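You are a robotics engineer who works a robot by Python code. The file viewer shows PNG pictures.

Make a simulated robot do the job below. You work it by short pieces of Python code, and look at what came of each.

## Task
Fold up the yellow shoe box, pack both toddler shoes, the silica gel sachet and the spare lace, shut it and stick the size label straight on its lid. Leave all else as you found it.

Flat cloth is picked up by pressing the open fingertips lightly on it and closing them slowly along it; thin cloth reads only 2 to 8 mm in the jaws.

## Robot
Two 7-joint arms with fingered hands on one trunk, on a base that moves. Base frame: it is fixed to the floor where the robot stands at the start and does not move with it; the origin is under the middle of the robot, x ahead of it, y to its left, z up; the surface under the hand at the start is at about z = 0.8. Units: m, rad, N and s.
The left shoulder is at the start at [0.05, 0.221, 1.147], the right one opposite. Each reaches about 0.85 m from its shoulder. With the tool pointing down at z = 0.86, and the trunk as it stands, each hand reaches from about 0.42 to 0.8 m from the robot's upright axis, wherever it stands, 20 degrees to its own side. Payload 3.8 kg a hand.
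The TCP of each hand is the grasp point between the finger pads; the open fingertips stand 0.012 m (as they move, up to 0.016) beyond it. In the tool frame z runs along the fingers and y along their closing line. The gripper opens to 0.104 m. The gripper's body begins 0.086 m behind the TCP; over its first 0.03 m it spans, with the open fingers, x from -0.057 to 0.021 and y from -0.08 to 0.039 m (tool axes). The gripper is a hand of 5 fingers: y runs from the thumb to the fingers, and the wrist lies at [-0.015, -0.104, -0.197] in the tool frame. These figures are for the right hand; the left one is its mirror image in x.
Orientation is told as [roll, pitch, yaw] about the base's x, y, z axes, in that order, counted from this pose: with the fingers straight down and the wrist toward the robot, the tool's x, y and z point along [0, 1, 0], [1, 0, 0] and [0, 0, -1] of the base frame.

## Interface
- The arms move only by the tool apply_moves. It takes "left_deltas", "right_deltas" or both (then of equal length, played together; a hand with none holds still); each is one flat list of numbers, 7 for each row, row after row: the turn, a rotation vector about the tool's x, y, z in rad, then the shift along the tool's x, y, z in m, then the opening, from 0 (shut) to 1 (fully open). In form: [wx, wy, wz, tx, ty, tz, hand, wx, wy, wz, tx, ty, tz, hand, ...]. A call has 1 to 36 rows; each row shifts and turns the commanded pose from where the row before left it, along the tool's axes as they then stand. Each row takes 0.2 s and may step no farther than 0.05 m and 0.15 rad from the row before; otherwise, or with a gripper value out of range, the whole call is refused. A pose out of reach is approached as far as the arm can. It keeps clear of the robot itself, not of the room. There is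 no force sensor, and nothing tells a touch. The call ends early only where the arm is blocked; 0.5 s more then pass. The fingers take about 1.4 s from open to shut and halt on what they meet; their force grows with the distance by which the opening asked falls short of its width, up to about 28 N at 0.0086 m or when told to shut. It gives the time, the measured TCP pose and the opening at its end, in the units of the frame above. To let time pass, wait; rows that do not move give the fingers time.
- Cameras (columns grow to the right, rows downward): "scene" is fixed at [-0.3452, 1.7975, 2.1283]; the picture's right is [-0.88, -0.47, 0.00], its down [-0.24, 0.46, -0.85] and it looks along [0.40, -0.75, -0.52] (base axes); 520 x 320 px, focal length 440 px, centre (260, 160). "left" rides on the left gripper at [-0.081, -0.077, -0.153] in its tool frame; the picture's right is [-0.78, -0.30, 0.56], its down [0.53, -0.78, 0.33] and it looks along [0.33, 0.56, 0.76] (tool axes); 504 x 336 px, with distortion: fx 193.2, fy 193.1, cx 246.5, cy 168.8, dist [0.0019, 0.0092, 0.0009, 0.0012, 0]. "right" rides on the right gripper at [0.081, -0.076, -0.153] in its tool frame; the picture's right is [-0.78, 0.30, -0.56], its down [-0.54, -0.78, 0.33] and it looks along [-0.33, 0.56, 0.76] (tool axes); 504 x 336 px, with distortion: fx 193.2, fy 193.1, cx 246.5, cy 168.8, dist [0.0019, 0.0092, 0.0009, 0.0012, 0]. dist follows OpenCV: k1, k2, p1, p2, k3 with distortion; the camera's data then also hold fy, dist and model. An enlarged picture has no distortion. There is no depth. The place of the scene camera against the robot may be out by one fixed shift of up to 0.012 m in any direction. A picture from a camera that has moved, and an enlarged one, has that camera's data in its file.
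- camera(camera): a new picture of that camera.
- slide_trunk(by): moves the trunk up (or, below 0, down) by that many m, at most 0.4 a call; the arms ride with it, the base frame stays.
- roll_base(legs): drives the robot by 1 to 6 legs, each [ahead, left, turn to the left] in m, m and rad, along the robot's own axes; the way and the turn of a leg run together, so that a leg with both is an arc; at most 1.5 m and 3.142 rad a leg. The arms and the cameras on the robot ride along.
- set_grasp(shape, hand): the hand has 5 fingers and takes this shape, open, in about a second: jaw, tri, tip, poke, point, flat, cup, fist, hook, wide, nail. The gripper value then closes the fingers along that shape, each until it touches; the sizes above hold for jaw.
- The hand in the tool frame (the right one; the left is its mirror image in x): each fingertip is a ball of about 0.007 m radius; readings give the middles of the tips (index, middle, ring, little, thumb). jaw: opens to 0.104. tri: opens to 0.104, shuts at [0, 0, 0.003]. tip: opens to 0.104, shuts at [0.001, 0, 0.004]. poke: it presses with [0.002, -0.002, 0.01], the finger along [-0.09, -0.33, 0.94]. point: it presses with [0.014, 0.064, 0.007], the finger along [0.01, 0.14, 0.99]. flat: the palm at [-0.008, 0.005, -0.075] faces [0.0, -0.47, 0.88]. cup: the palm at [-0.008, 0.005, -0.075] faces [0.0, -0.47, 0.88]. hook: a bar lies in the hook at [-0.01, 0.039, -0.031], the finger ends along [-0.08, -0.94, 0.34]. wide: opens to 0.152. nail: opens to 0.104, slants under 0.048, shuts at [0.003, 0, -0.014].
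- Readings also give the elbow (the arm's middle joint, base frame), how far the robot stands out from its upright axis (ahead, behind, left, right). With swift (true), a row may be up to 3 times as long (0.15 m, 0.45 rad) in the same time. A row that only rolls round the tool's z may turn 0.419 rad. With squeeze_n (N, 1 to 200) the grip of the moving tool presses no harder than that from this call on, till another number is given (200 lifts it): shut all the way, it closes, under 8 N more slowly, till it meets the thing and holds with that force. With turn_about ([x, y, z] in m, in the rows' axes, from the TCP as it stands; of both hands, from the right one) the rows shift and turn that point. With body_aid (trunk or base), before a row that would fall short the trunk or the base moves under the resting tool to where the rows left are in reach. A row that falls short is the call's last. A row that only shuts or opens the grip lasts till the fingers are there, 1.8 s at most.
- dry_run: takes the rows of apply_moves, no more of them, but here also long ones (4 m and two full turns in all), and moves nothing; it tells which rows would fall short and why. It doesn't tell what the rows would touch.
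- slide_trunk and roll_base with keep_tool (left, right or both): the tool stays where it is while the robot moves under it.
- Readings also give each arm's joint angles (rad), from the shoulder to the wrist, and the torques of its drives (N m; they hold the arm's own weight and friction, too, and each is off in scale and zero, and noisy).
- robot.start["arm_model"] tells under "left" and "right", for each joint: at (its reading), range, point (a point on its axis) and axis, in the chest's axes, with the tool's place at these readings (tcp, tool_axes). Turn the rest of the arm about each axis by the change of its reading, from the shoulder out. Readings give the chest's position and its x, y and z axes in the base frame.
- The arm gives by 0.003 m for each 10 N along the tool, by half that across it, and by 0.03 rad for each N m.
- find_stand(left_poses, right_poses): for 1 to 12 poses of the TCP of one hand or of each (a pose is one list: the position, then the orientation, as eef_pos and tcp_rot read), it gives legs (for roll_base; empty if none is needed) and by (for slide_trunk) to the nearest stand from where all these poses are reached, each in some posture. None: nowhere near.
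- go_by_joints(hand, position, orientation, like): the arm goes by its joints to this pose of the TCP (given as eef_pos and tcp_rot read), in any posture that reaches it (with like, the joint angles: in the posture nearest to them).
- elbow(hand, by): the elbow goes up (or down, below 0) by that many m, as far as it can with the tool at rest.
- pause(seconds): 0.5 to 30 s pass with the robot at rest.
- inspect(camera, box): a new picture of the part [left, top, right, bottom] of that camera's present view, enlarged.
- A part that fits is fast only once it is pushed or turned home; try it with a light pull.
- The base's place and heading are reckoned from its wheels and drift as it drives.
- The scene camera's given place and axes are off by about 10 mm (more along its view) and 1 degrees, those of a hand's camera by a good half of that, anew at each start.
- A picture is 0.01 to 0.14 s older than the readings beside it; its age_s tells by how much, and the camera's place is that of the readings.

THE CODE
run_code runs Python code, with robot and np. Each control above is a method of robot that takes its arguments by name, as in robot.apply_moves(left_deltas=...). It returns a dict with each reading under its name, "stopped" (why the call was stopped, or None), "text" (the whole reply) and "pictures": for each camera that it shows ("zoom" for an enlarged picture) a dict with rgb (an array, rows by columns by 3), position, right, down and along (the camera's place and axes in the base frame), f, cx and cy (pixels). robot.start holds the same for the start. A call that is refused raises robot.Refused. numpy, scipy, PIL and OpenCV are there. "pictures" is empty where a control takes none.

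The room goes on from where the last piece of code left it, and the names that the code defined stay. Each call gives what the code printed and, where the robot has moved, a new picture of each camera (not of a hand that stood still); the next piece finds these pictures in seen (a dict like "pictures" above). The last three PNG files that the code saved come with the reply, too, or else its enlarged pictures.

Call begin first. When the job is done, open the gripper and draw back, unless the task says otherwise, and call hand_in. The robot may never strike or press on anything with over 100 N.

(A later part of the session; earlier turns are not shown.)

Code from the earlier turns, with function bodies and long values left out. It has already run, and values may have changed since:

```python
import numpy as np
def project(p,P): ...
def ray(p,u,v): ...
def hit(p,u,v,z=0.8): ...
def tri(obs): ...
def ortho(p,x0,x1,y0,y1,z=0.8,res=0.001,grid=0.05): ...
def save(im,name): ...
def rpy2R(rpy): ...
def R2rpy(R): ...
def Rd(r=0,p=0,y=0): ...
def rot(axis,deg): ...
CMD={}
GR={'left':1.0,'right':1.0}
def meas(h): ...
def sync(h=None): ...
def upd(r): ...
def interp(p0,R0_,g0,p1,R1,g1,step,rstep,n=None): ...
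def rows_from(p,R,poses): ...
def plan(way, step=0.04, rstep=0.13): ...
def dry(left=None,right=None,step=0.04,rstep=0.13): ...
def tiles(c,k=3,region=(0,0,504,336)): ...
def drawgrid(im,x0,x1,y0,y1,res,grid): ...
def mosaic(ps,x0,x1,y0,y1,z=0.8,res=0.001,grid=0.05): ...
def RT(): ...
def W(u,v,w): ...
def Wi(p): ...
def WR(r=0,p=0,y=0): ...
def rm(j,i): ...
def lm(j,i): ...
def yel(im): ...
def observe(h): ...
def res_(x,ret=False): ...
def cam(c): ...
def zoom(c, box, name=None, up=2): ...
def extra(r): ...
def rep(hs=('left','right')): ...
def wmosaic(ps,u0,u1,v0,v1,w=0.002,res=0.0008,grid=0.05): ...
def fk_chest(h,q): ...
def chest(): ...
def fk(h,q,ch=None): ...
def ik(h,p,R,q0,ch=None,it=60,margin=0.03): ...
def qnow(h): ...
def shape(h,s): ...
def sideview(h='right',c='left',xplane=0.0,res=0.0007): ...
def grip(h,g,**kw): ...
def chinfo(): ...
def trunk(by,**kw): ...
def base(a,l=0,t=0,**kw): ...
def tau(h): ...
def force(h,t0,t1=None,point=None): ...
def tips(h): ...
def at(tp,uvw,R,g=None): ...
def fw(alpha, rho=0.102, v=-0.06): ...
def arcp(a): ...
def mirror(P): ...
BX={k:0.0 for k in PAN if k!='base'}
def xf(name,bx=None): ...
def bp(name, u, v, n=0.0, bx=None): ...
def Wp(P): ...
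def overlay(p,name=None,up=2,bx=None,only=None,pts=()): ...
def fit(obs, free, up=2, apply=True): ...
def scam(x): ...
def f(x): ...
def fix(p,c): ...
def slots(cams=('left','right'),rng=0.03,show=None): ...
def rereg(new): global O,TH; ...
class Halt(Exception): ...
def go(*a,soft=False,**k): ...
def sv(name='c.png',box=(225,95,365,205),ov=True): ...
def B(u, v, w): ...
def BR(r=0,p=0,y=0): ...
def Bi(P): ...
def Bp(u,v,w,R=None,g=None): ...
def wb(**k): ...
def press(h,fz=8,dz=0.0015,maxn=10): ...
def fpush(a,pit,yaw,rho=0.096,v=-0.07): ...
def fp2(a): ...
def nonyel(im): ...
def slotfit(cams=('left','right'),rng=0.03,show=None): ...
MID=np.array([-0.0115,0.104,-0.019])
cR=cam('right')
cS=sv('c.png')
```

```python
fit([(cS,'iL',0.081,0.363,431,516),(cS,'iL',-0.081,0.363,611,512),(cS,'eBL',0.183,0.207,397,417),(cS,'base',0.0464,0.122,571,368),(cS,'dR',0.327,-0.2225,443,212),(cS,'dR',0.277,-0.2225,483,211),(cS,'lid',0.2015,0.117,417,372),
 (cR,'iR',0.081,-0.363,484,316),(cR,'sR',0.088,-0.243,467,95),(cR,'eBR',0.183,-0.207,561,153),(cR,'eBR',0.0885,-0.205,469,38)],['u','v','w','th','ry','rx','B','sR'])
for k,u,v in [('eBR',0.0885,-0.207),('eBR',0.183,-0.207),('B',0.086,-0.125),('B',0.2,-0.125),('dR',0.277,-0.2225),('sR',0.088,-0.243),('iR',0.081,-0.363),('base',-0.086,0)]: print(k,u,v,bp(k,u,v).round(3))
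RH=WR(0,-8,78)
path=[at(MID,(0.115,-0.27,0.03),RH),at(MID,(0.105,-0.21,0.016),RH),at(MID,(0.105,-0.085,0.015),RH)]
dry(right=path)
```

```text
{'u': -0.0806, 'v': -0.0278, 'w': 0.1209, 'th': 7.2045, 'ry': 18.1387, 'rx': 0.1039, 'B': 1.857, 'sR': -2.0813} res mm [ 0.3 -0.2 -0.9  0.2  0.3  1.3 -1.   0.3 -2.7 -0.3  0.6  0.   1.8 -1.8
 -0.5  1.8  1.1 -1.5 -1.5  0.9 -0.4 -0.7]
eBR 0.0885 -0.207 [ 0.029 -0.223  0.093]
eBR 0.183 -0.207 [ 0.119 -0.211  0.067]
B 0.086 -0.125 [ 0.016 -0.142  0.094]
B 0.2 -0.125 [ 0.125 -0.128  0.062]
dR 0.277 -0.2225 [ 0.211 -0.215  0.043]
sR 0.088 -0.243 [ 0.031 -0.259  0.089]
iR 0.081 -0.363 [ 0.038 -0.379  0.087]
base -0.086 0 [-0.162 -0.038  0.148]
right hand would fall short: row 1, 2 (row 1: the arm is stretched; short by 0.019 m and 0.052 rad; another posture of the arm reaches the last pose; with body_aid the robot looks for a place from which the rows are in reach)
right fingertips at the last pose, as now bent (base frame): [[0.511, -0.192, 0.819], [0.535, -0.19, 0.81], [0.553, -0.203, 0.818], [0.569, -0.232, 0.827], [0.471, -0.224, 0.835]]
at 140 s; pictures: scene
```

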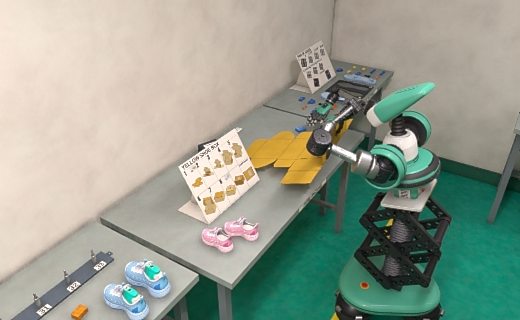

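```python
base(0.04,-0.02,keep_tool='both'); rep()
RH=WR(0,-8,80)
path=[at(MID,(0.115,-0.27,0.03),RH),at(MID,(0.105,-0.21,0.017),RH),at(MID,(0.105,-0.085,0.017),RH)]
go(right=path,step=0.02); print(tips('right').round(3))
cR=cam('right'); overlay(cR,'b.png'); cS=sv('c.png')
```

```text
chest W [-0.4907 -0.008   0.2792] pitch 13.4 base W [-0.529 -0.007] hd -0.2 [-0.157, 0.299] [0.691, 0.371, 0.39, 0.56]
left W [-0.1543 -0.0394  0.2182] rpy [ -0.1   0.1 -11.9] gap 0.0 jaw err mm [0. 0. 0.] deg [0. 0. 0.] q [ 2.15  0.47 -1.34  2.23  1.4  -1.68  1.56]
right W [ 0.0761 -0.396   0.0446] rpy [-0.2 -4.9 70.3] gap 0.096 flat err mm [0. 0. 0.] deg [0. 0. 0.] q [ 1.39  0.96 -0.93  0.96  1.91 -1.48 -1.32]
right W [ 0.0769 -0.1841 -0.0164] rpy [ 0.1 -8.4 80.1] gap 0.096 flat err mm [ 0.7 -2.3 -0.1] deg [0.4 0.  0.1] q [ 1.27  0.74 -1.01  1.24  1.85 -1.22 -1.14]
[[ 0.08  -0.092  0.022]
 [ 0.105 -0.088  0.014]
 [ 0.124 -0.098  0.021]
 [ 0.143 -0.125  0.03 ]
 [ 0.045 -0.13   0.039]]
at 145 s; pictures: scene, right, b.png, c.png
```

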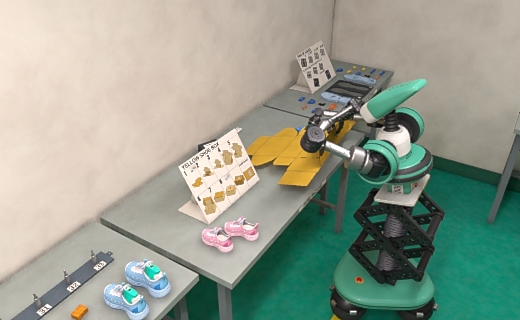

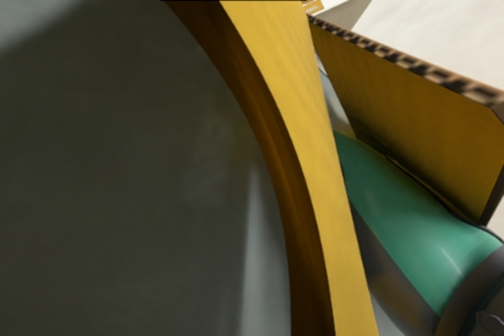

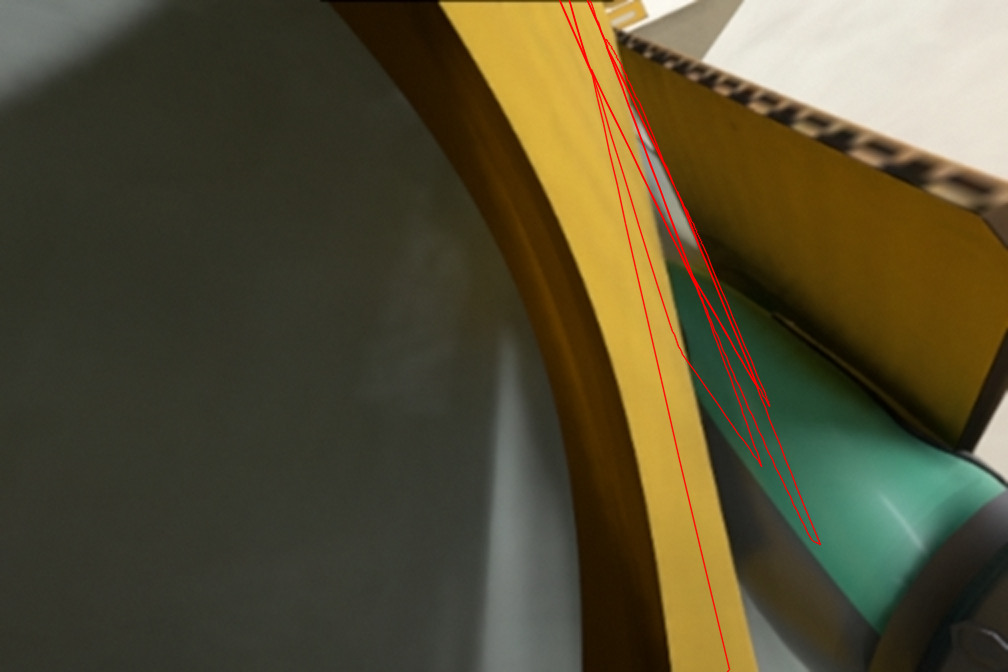

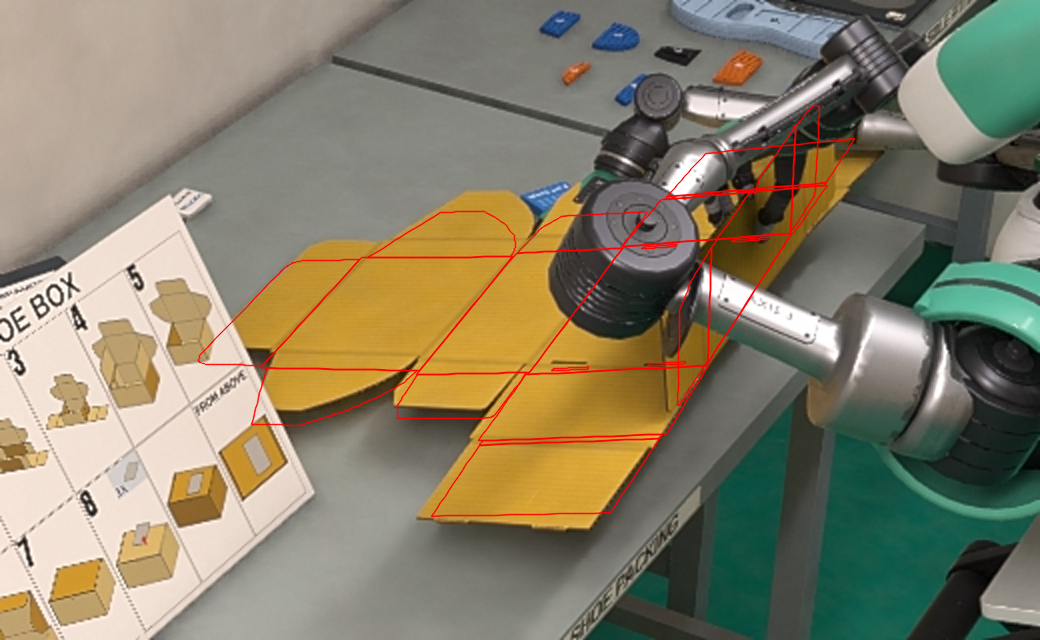

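```python
go(left=(W(-0.152,-0.04,0.082),WR(0,0,-10)),step=0.012)
cR=cam('right'); cL=cam('left'); 
BX.update(u=-0.065,v=-0.035,w=0.02,th=4,ry=-12,rx=0,B=5,lid=0,sL=0,sR=0,F=90)
overlay(cR,'a.png'); overlay(cL,'b.png'); cS=sv('c.png')
```

```text
left W [-0.1512 -0.0401  0.0819] rpy [-0.2  0.  -9.9] gap 0.0 jaw err mm [ 0.8 -0.1 -0.1] deg [-0.2  0.   0.1] q [ 1.94  0.45 -1.64  2.35  1.01 -1.58  1.75]
at 148 s; pictures: scene, left, a.png, b.png, c.png
```

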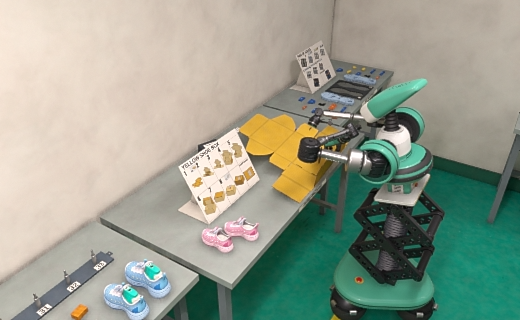

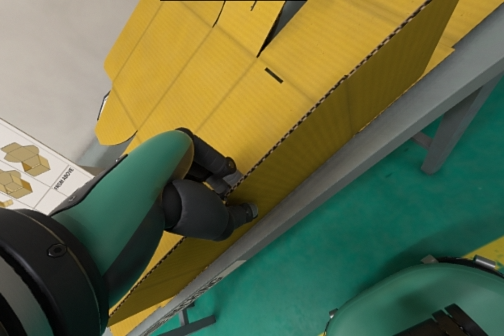

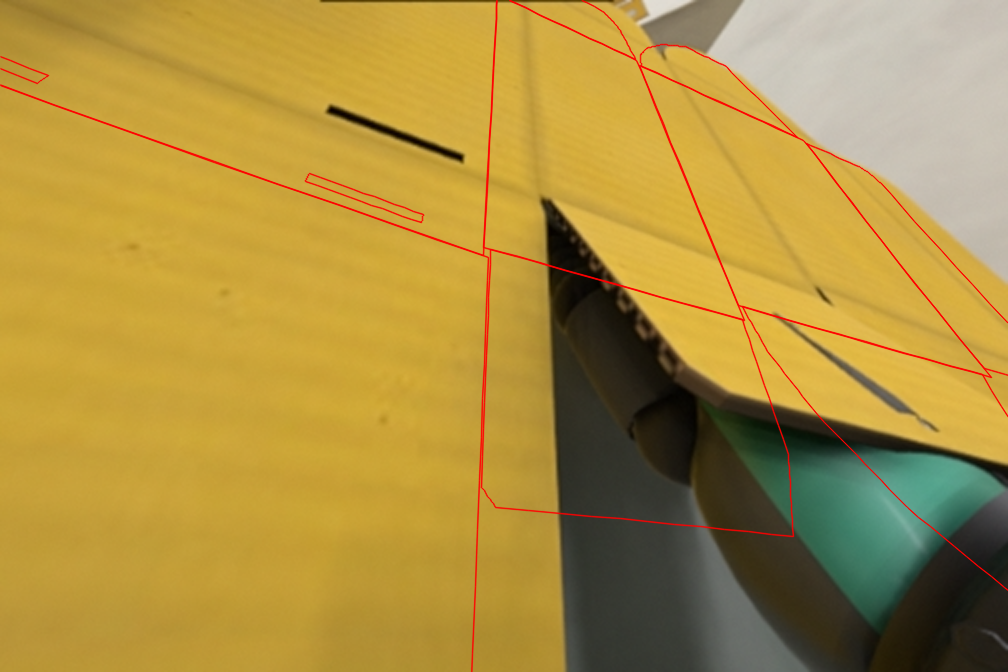

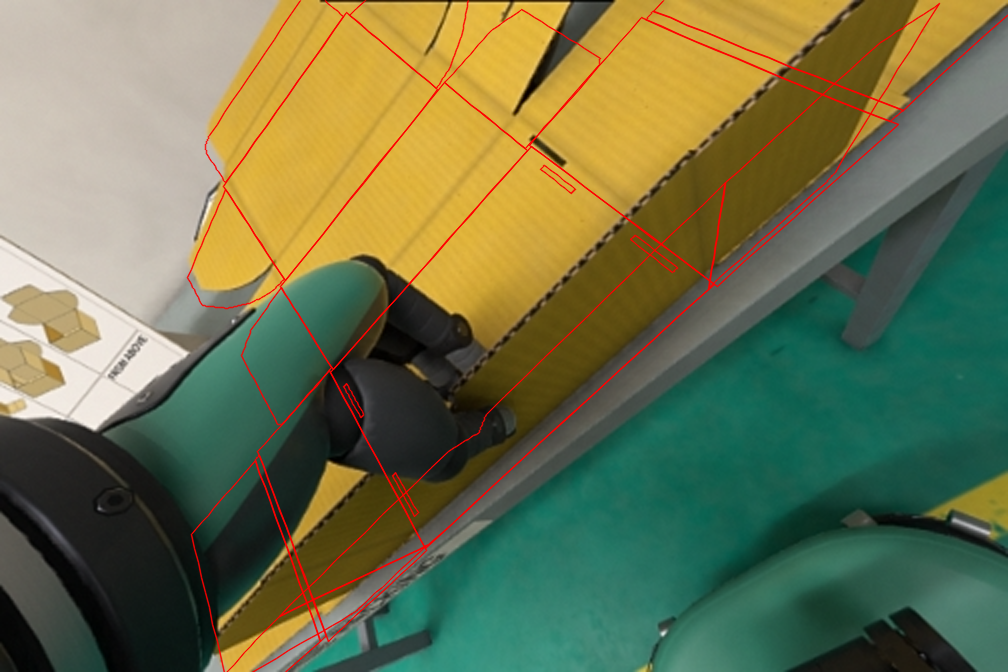

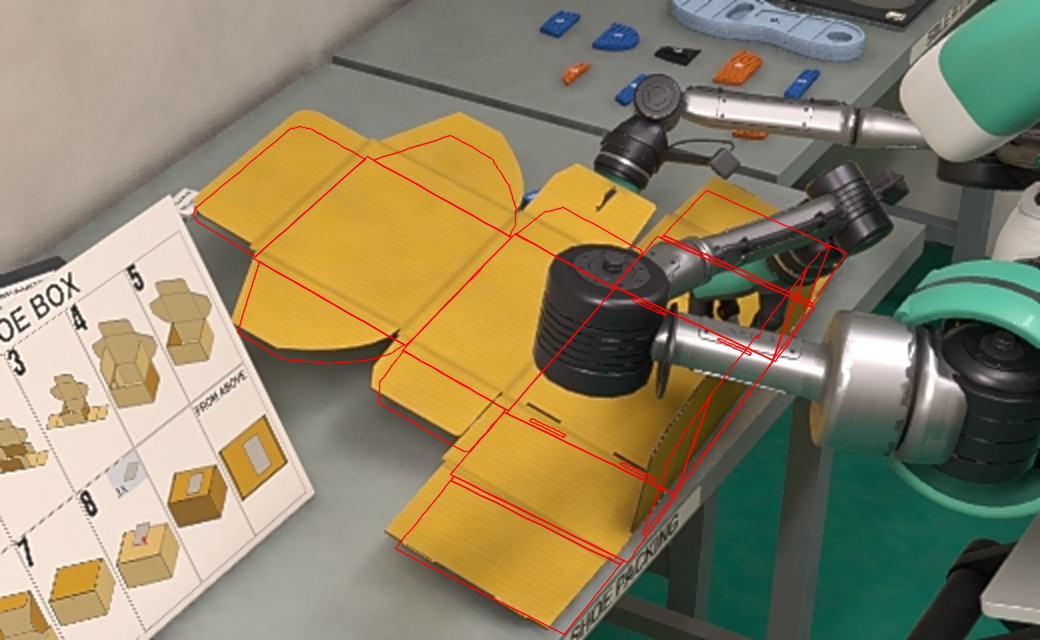

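```python
fit([(cS,'iL',0.081,0.363,385,532),(cS,'iL',-0.081,0.363,549,626),(cS,'eBL',0.183,0.207,372,384),(cS,'base',0.0464,0.122,543,412),(cS,'dR',0.327,-0.2225,461,113),(cS,'iR',0.081,-0.363,713,177),(cS,'lid',0.2015,0.117,398,332),(cS,'lid',0.372,-0.117,373,144),
 (cR,'base',0.029,-0.122,329,108),(cR,'base',0.064,-0.122,463,158),(cR,'B',0.0885,-0.125,545,200),(cR,'lid',0.2015,-0.117,820,293),(cL,'base',0.064,-0.122,532,139),(cL,'base',0.029,-0.122,565,163)],['u','v','w','th','ry','rx','B','lid'])
grip('left',0.6,squeeze_n=200)
go(left=(CMD['left'][0]+[0,0,0.075],None))
cR=cam('right'); cL=cam('left'); overlay(cR,'a.png'); overlay(cL,'b.png'); cS=sv('c.png')
```

```text
{'u': -0.0621, 'v': -0.0361, 'w': 0.0386, 'th': 2.6019, 'ry': -12.9846, 'rx': -1.6753, 'B': 4.2133, 'lid': -3.6694} res mm [ -1.9   0.4  -0.7  -2.6   0.2  -1.2  -0.3  -2.1  -4.8   2.9   4.1 -12.7
   4.4  -6.3  -2.9  -3.8  -1.4   2.1  -2.2   3.6  -3.6   2.3  -6.6  -4.1
  -0.9   2.8  -1.7   3.9]
left W [-0.152  -0.0417  0.1579] rpy [ -0.1   0.1 -10.1] gap 0.0625 jaw err mm [-0.  -1.7  0.9] deg [-0.1  0.1 -0.1] q [ 2.07  0.46 -1.46  2.3   1.25 -1.65  1.66]
at 151 s; pictures: scene, left, a.png, b.png, c.png
```

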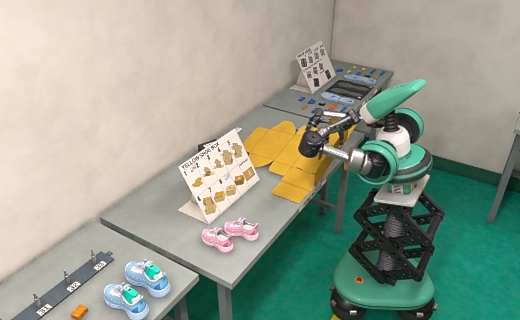

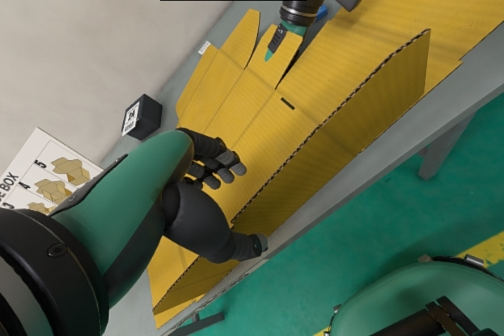

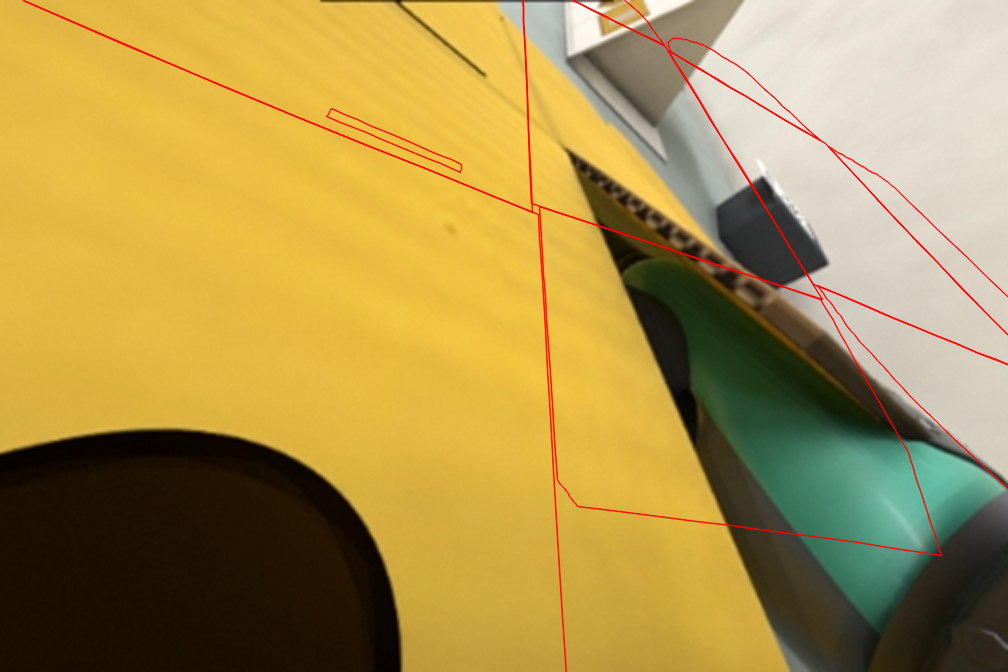

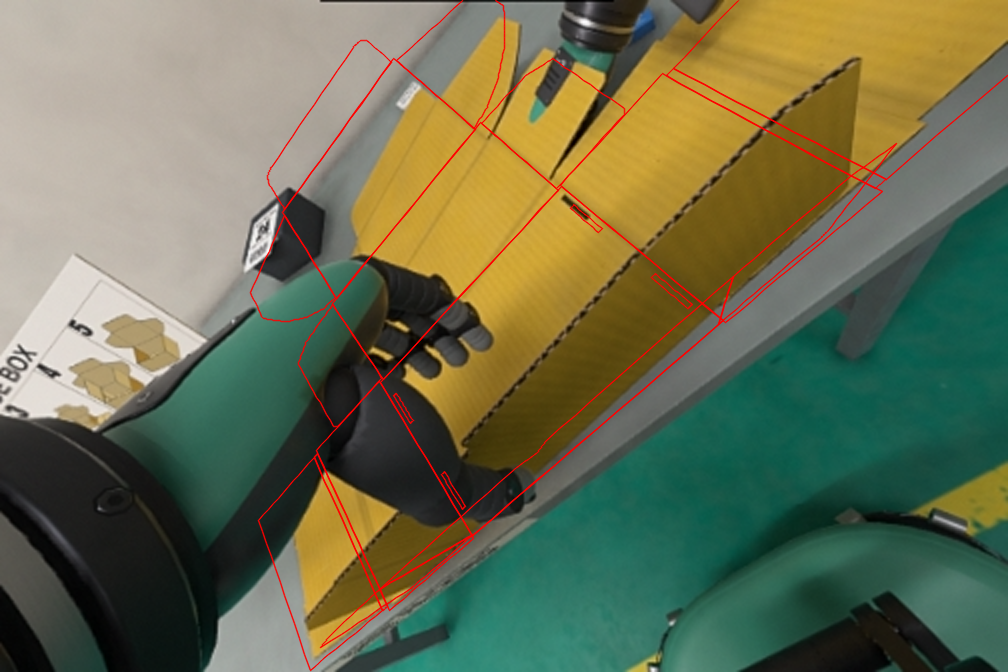

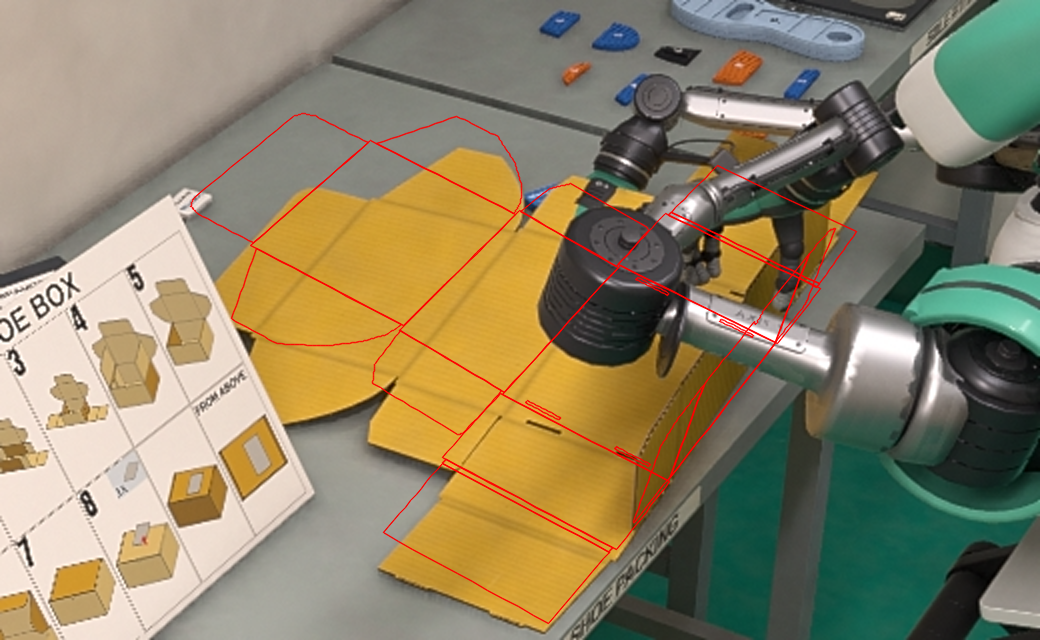

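```python
BX.update(u=-0.06,v=-0.033,w=0.001,th=3,ry=0,rx=0,B=30,lid=0,F=90)
RL=BR(0,-2,-10)
go(left=[Bp(-0.06,-0.03,0.16,RL,0.65),Bp(0.0,-0.06,0.15,RL,0.65),Bp(0.0,-0.06,0.085,RL,0.65)])
go(left=[Bp(0.0,-0.06,0.022,RL,0.65)],step=0.008)
cR=cam('right'); cL=cam('left'); overlay(cR,'a.png'); overlay(cL,'b.png'); cS=sv('c.png')
```

```text
left W [-0.0561 -0.0926  0.0841] rpy [ 0.1 -1.7 -6.8] gap 0.068 jaw err mm [ 0.8  0.3 -0.9] deg [0.1 0.3 0.2] q [ 1.95  0.28 -1.67  1.95  1.   -1.47  1.61]
left W [-0.0554 -0.0967  0.0402] rpy [-0.9 -4.9 -6.8] gap 0.0661 jaw err mm [ 1.5 -3.8 18.2] deg [-1.3 -2.7  0.2] q [ 1.88  0.26 -1.76  1.96  0.84 -1.42  1.71]
Traceback (most recent call last):
  File "code41", line 5, in <module>
    go(left=[Bp(0.0,-0.06,0.022,RL,0.65)],step=0.008)
    ~~^^^^^^^^^^^^^^^^^^^^^^^^^^^^^^^^^^^^^^^^^^^^^^^
  File "code25", line 7, in go
    if not r['ok'] and not soft: raise Halt('move fell short')
                                 ^^^^^^^^^^^^^^^^^^^^^^^^^^^^^
Halt: move fell short
at 155 s; pictures: scene, right, left
```

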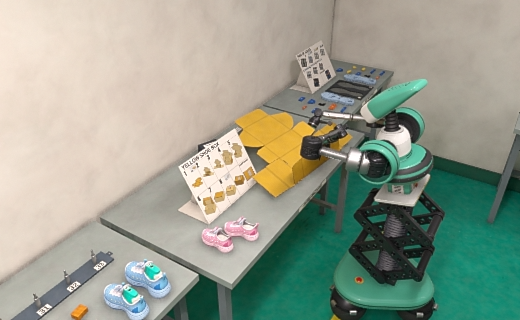

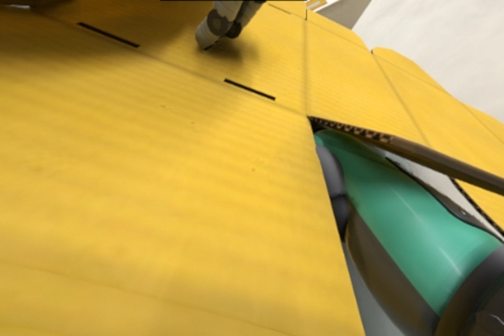

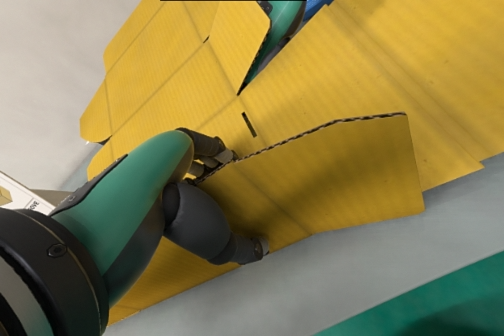

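```python
print(tips('left').round(3),tips('right').round(3),tau('left'),tau('right')); rep()
cR=cam('right'); cL=cam('left'); overlay(cR,'a.png'); overlay(cL,'b.png'); cS=sv('c.png')
```

```text
[[-0.017 -0.106  0.041]
 [-0.014 -0.091  0.04 ]
 [-0.012 -0.074  0.042]
 [-0.009 -0.061  0.056]
 [-0.098 -0.092  0.034]] [[ 0.08  -0.093  0.015]
 [ 0.105 -0.089  0.005]
 [ 0.124 -0.099  0.012]
 [ 0.143 -0.126  0.021]
 [ 0.051 -0.129  0.032]] [ 0.59  2.   -8.05 -2.29  3.82  0.06 -0.17] [32.22 -0.51 11.93 10.31  3.74 -0.89  0.08]
left W [-0.0554 -0.0967  0.0402] rpy [-0.9 -4.9 -6.8] gap 0.0661 jaw err mm [0. 0. 0.] deg [0. 0. 0.] q [ 1.88  0.26 -1.76  1.96  0.84 -1.42  1.71]
right W [ 0.0755 -0.1851 -0.024 ] rpy [ 1.5 -8.  79.8] gap 0.096 flat err mm [-0.8 -3.3 -7.7] deg [0.3 1.4 0. ] q [ 1.26  0.72 -1.01  1.2   1.86 -1.24 -1.16]
at 155 s; pictures: a.png, b.png, c.png
```

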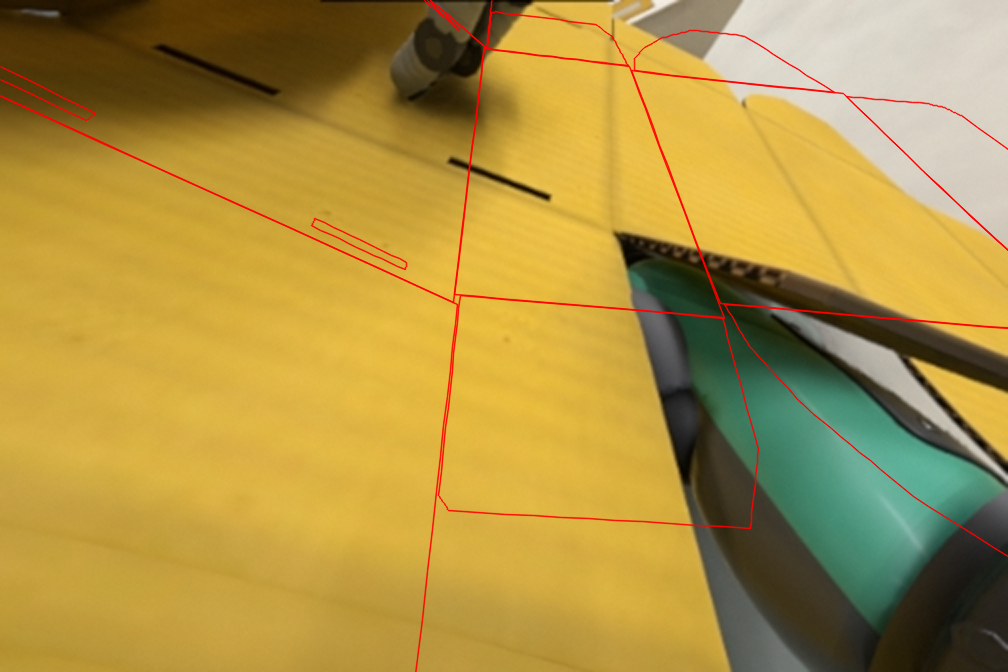

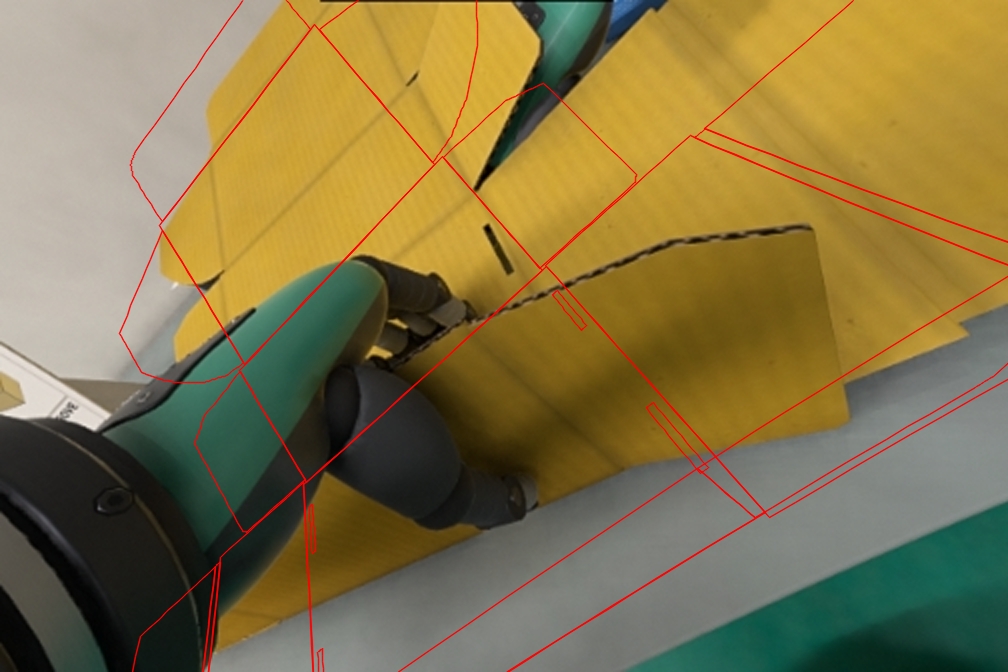

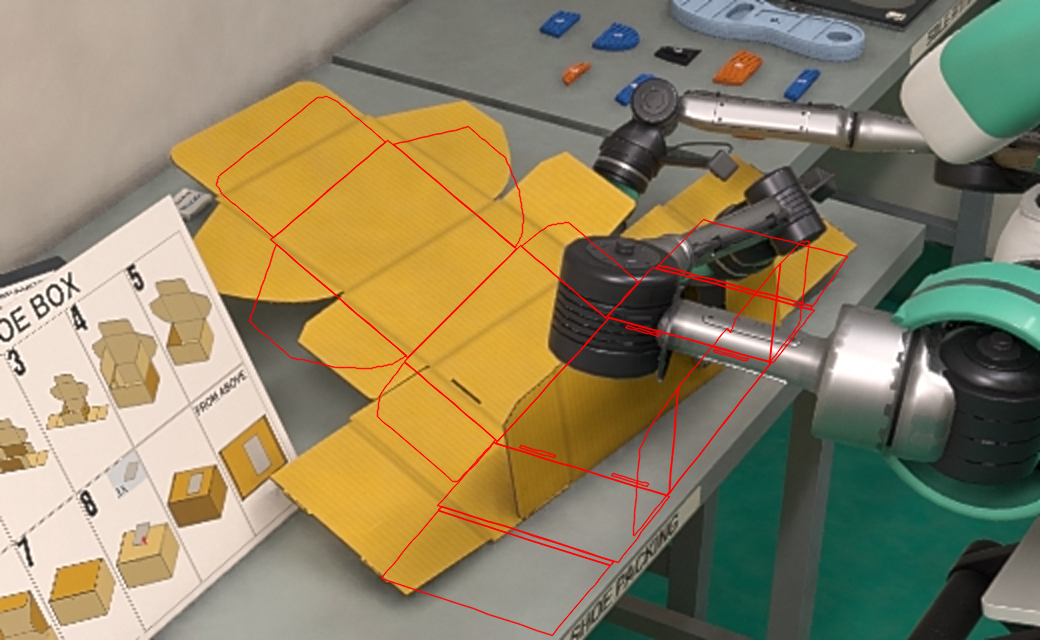

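```python
go(left=(CMD['left'][0]+[0,0,0.03],None),soft=True); sync('left'); rep(); print(tau('left'),tau('right'))
cR=cam('right'); cL=cam('left'); BX.update(u=0.01,w=0.03,ry=-15,B=5,th=-3); overlay(cR,'a.png'); overlay(cL,'b.png'); cS=sv('c.png')
```

```text
left W [-0.0561 -0.0938  0.0527] rpy [-0.1 -2.4 -6.7] gap 0.0693 jaw err mm [ -0.7   2.9 -17.5] deg [1.1 2.3 0.1] q [ 1.9   0.26 -1.72  1.95  0.92 -1.44  1.66]
left W [-0.0561 -0.0938  0.0527] rpy [-0.1 -2.4 -6.7] gap 0.0693 jaw err mm [0. 0. 0.] deg [0. 0. 0.] q [ 1.9   0.26 -1.72  1.95  0.92 -1.44  1.66]
right W [ 0.0767 -0.1832 -0.0174] rpy [ 0.6 -8.3 80.1] gap 0.096 flat err mm [ 0.5 -1.4 -1.1] deg [0.4 0.6 0.2] q [ 1.27  0.74 -1.01  1.23  1.86 -1.23 -1.14]
[16.36  1.24  8.61 -2.11 -1.56  0.12  0.14] [23.5   1.61  8.24  5.97  1.47 -0.06 -0.08]
at 156 s; pictures: scene, right, left, a.png, b.png, c.png
```

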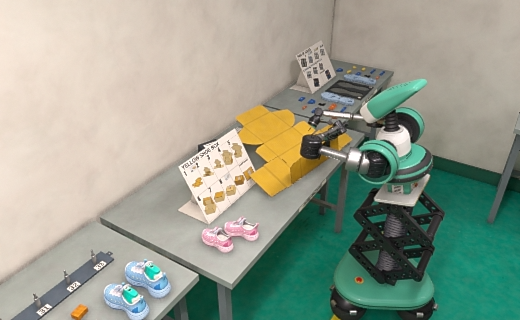

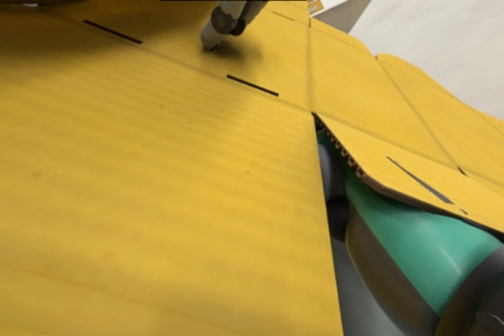

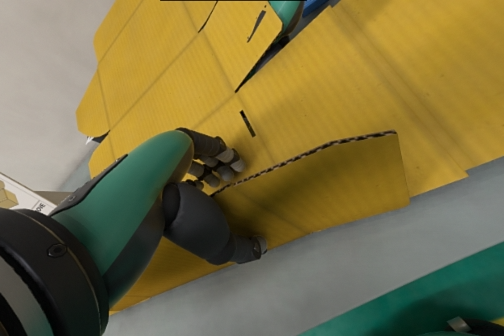

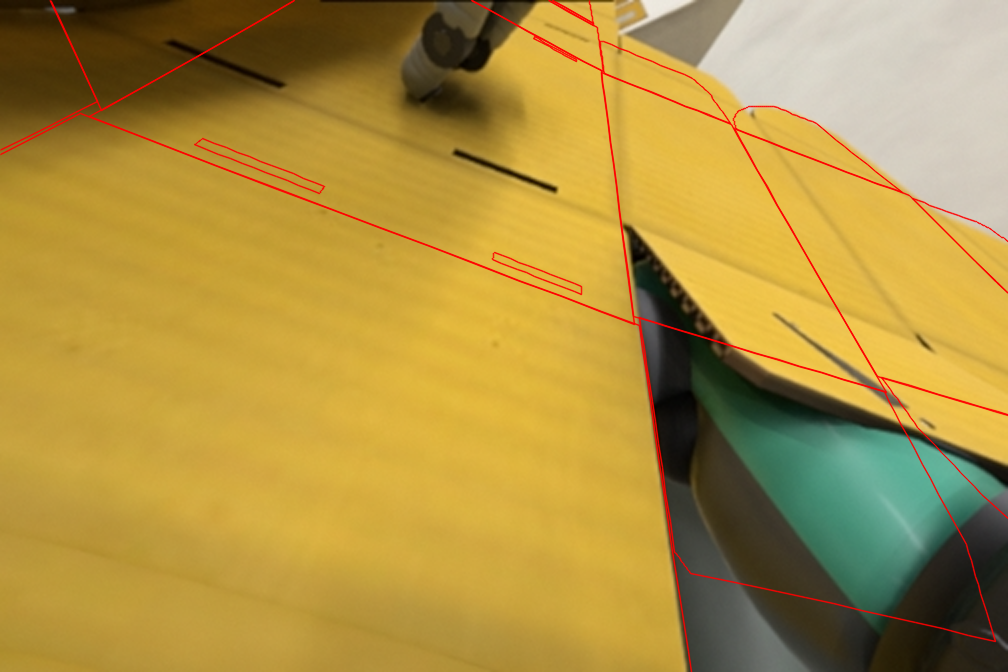

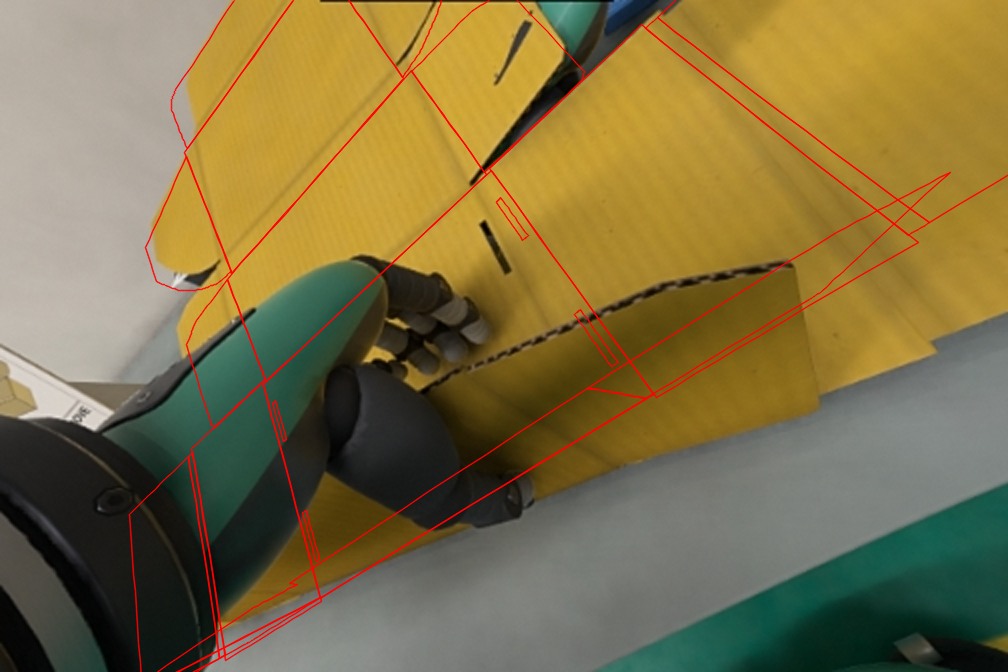

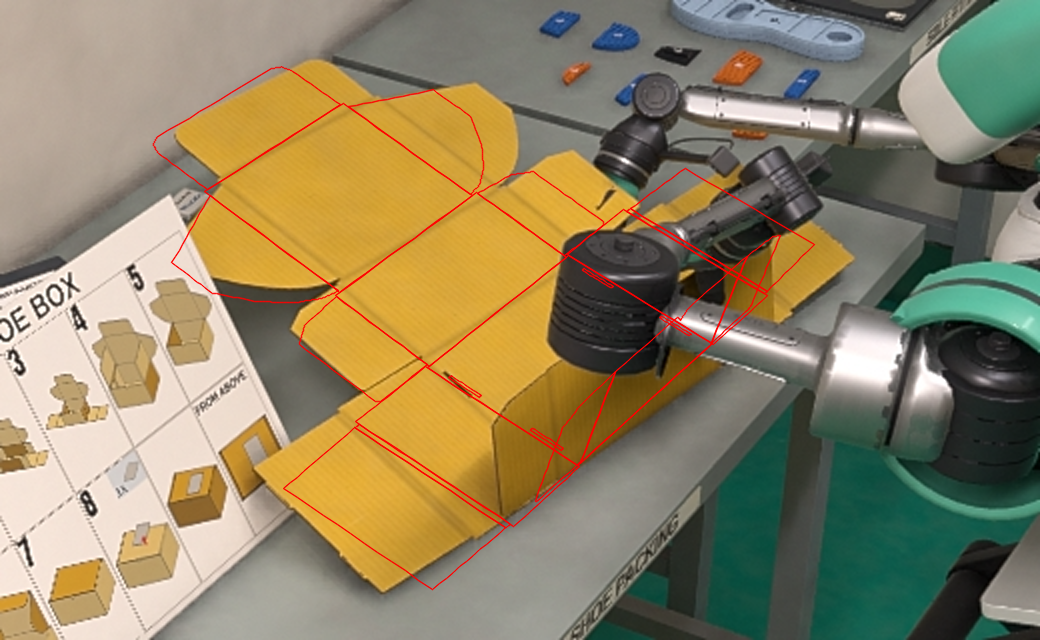

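```python
def go(left=None,right=None,step=0.04,rstep=0.13,quiet=False,soft=False,tol=0.012,**kw):
    way={h:(w if isinstance(w,list) else [w]) for h,w in (('left',left),('right',right)) if w is not None}
    out=plan(way,step,rstep); hs=list(way); n=len(out[hs[0]])
    for i in range(0,n,36):
        a={h+'_deltas':rows_from(*CMD[h],out[h][i:i+36]) for h in hs}
        r=upd(robot.apply_moves(**a,**kw))
        for h in hs:
            q,Q,g=out[h][i:i+36][-1]; CMD[h]=(q,Q); GR[h]=g
        ex=extra(r); r['ok']=True
        if ex: print('NOTE:',ex)
        short=r.get('stopped') or any('short' in e or 'out of reach' in e for e in ex)
        big=max(np.linalg.norm(meas(h)[0]-CMD[h][0]) for h in hs)>tol
        if short or big:
            rep(hs); r['ok']=False
            if short:
                for h in hs: sync(h)
            if not soft: raise Halt('short' if short else 'contact error')
            return r
    if not quiet: rep(hs)
    return r
fit([(cS,'iL',0.081,0.363,254,467),(cS,'iL',-0.081,0.363,384,590),(cS,'eBL',0.183,0.207,291,327),(cS,'base',0.0464,0.122,459,384),(cS,'dR',0.327,-0.2225,473,84),(cS,'iR',-0.081,-0.363,854,257),(cS,'lid',0.2015,0.117,339,280),(cS,'eFL',-0.183,0.207,492,422),
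 (cR,'base',0.029,-0.122,455,152),(cR,'base',0.064,-0.122,557,189),(cR,'base',-0.029,-0.122,283,85),(cR,'base',-0.064,-0.122,168,42),(cR,'B',0.0885,-0.125,626,225),(cR,'lid',0.2015,-0.117,921,339),(cL,'base',0.064,-0.122,483,223),(cL,'base',0.029,-0.122,508,272),(cL,'eFR',-0.183,-0.207,792,264),(cL,'sR',-0.088,-0.243,935,353)],['u','v','w','th','ry','rx','B','lid','F'])
overlay(cS,'c.png'); overlay(cL,'b.png')
print(bp('F',-0.2,-0.06).round(3),bp('F',-0.14,-0.06).round(3),bp('F',-0.086,-0.06).round(3),bp('iL',0.081,0.363).round(3),tips('left').round(3))
```

```text
{'u': 0.0008, 'v': -0.0153, 'w': 0.0386, 'th': -9.7338, 'ry': -21.165, 'rx': -1.3708, 'B': -2.1419, 'lid': -3.9433, 'F': 115.7458} res mm [-3.7  2.9 -4.1  3.4 -0.3  0.1 -3.2 -3.1  0.4  0.1 -5.5  6.2  2.8 -2.9
  2.5  1.1  1.   0.7  1.2  1.6 -1.9 -0.6 -3.4 -2.6  1.6  0.2 -2.7 -2.4
 -0.6 -2.6  0.3 -1.6  1.6 -4.4  0.7 -0.8]
[-0.08  -0.06   0.122] [-0.084 -0.06   0.063] [-0.089 -0.061  0.009] [0.14  0.329 0.06 ] [[-0.015 -0.107  0.05 ]
 [-0.013 -0.088  0.05 ]
 [-0.012 -0.071  0.053]
 [-0.01  -0.056  0.067]
 [-0.096 -0.088  0.048]]
at 156 s; pictures: c.png, b.png
```

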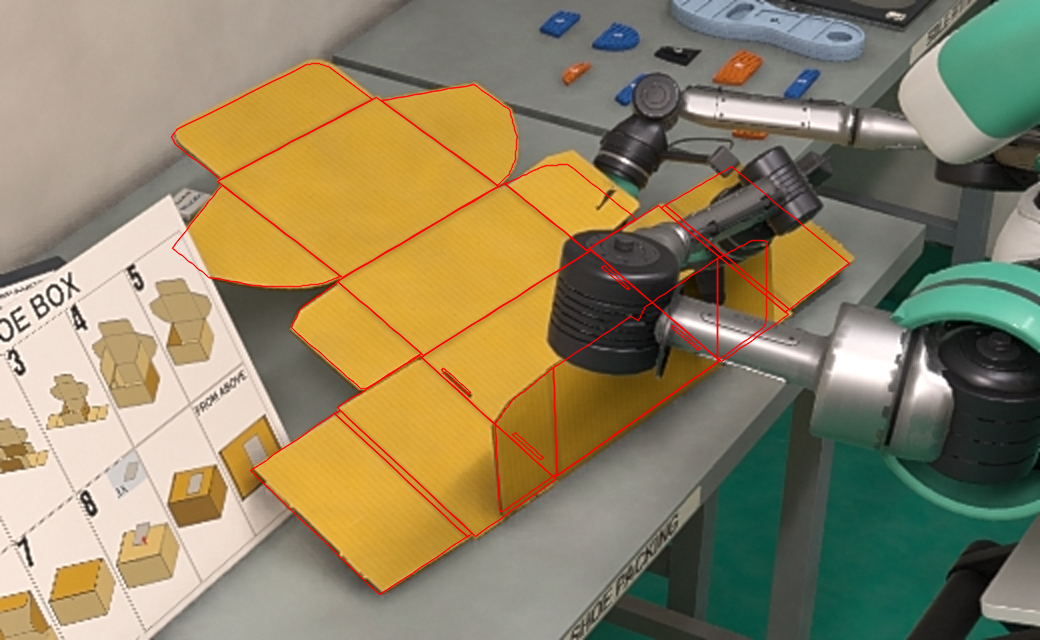

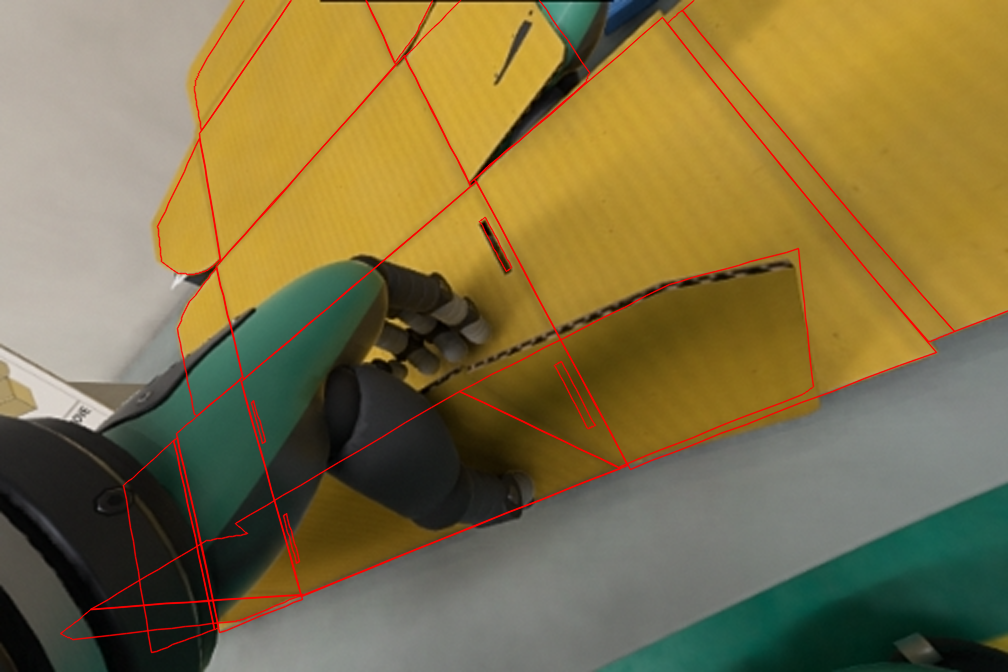

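```python
t0=tau('left')
go(left=(CMD['left'][0]+RT()@np.array([0,0,-0.004]),None)); print(force('left',t0).round(1))
go(left=(CMD['left'][0]+RT()@np.array([-0.06,0.0,-0.010]),None),step=0.008); print(force('left',t0).round(1),tau('left'),tau('right'))
BX.update(u=-0.058,w=0.027,ry=-16)
cR=cam('right'); cL=cam('left'); overlay(cR,'a.png'); overlay(cL,'b.png'); cS=sv('c.png')
```

```text
left W [-0.0559 -0.0947  0.048 ] rpy [-0.1 -2.3 -6.8] gap 0.0662 jaw err mm [ 0.2 -0.9 -0.7] deg [ 0.   0.1 -0.1] q [ 1.89  0.26 -1.73  1.94  0.91 -1.44  1.66]
[ 0.2 -1.2  2.7]
left W [-0.1165 -0.0944  0.0395] rpy [ 0.1 -1.8 -6.8] gap 0.0669 jaw err mm [-0.4 -0.6  0.8] deg [ 0.2  0.6 -0.1] q [ 1.89  0.24 -1.74  2.1   0.9  -1.55  1.81]
[ 3.  -2.5  0.1] [15.42  0.96  7.93 -1.05 -0.84 -0.17  0.05] [24.63  2.65  9.01  3.69  1.1   0.09 -0.03]
at 158 s; pictures: scene, left, a.png, b.png, c.png
```

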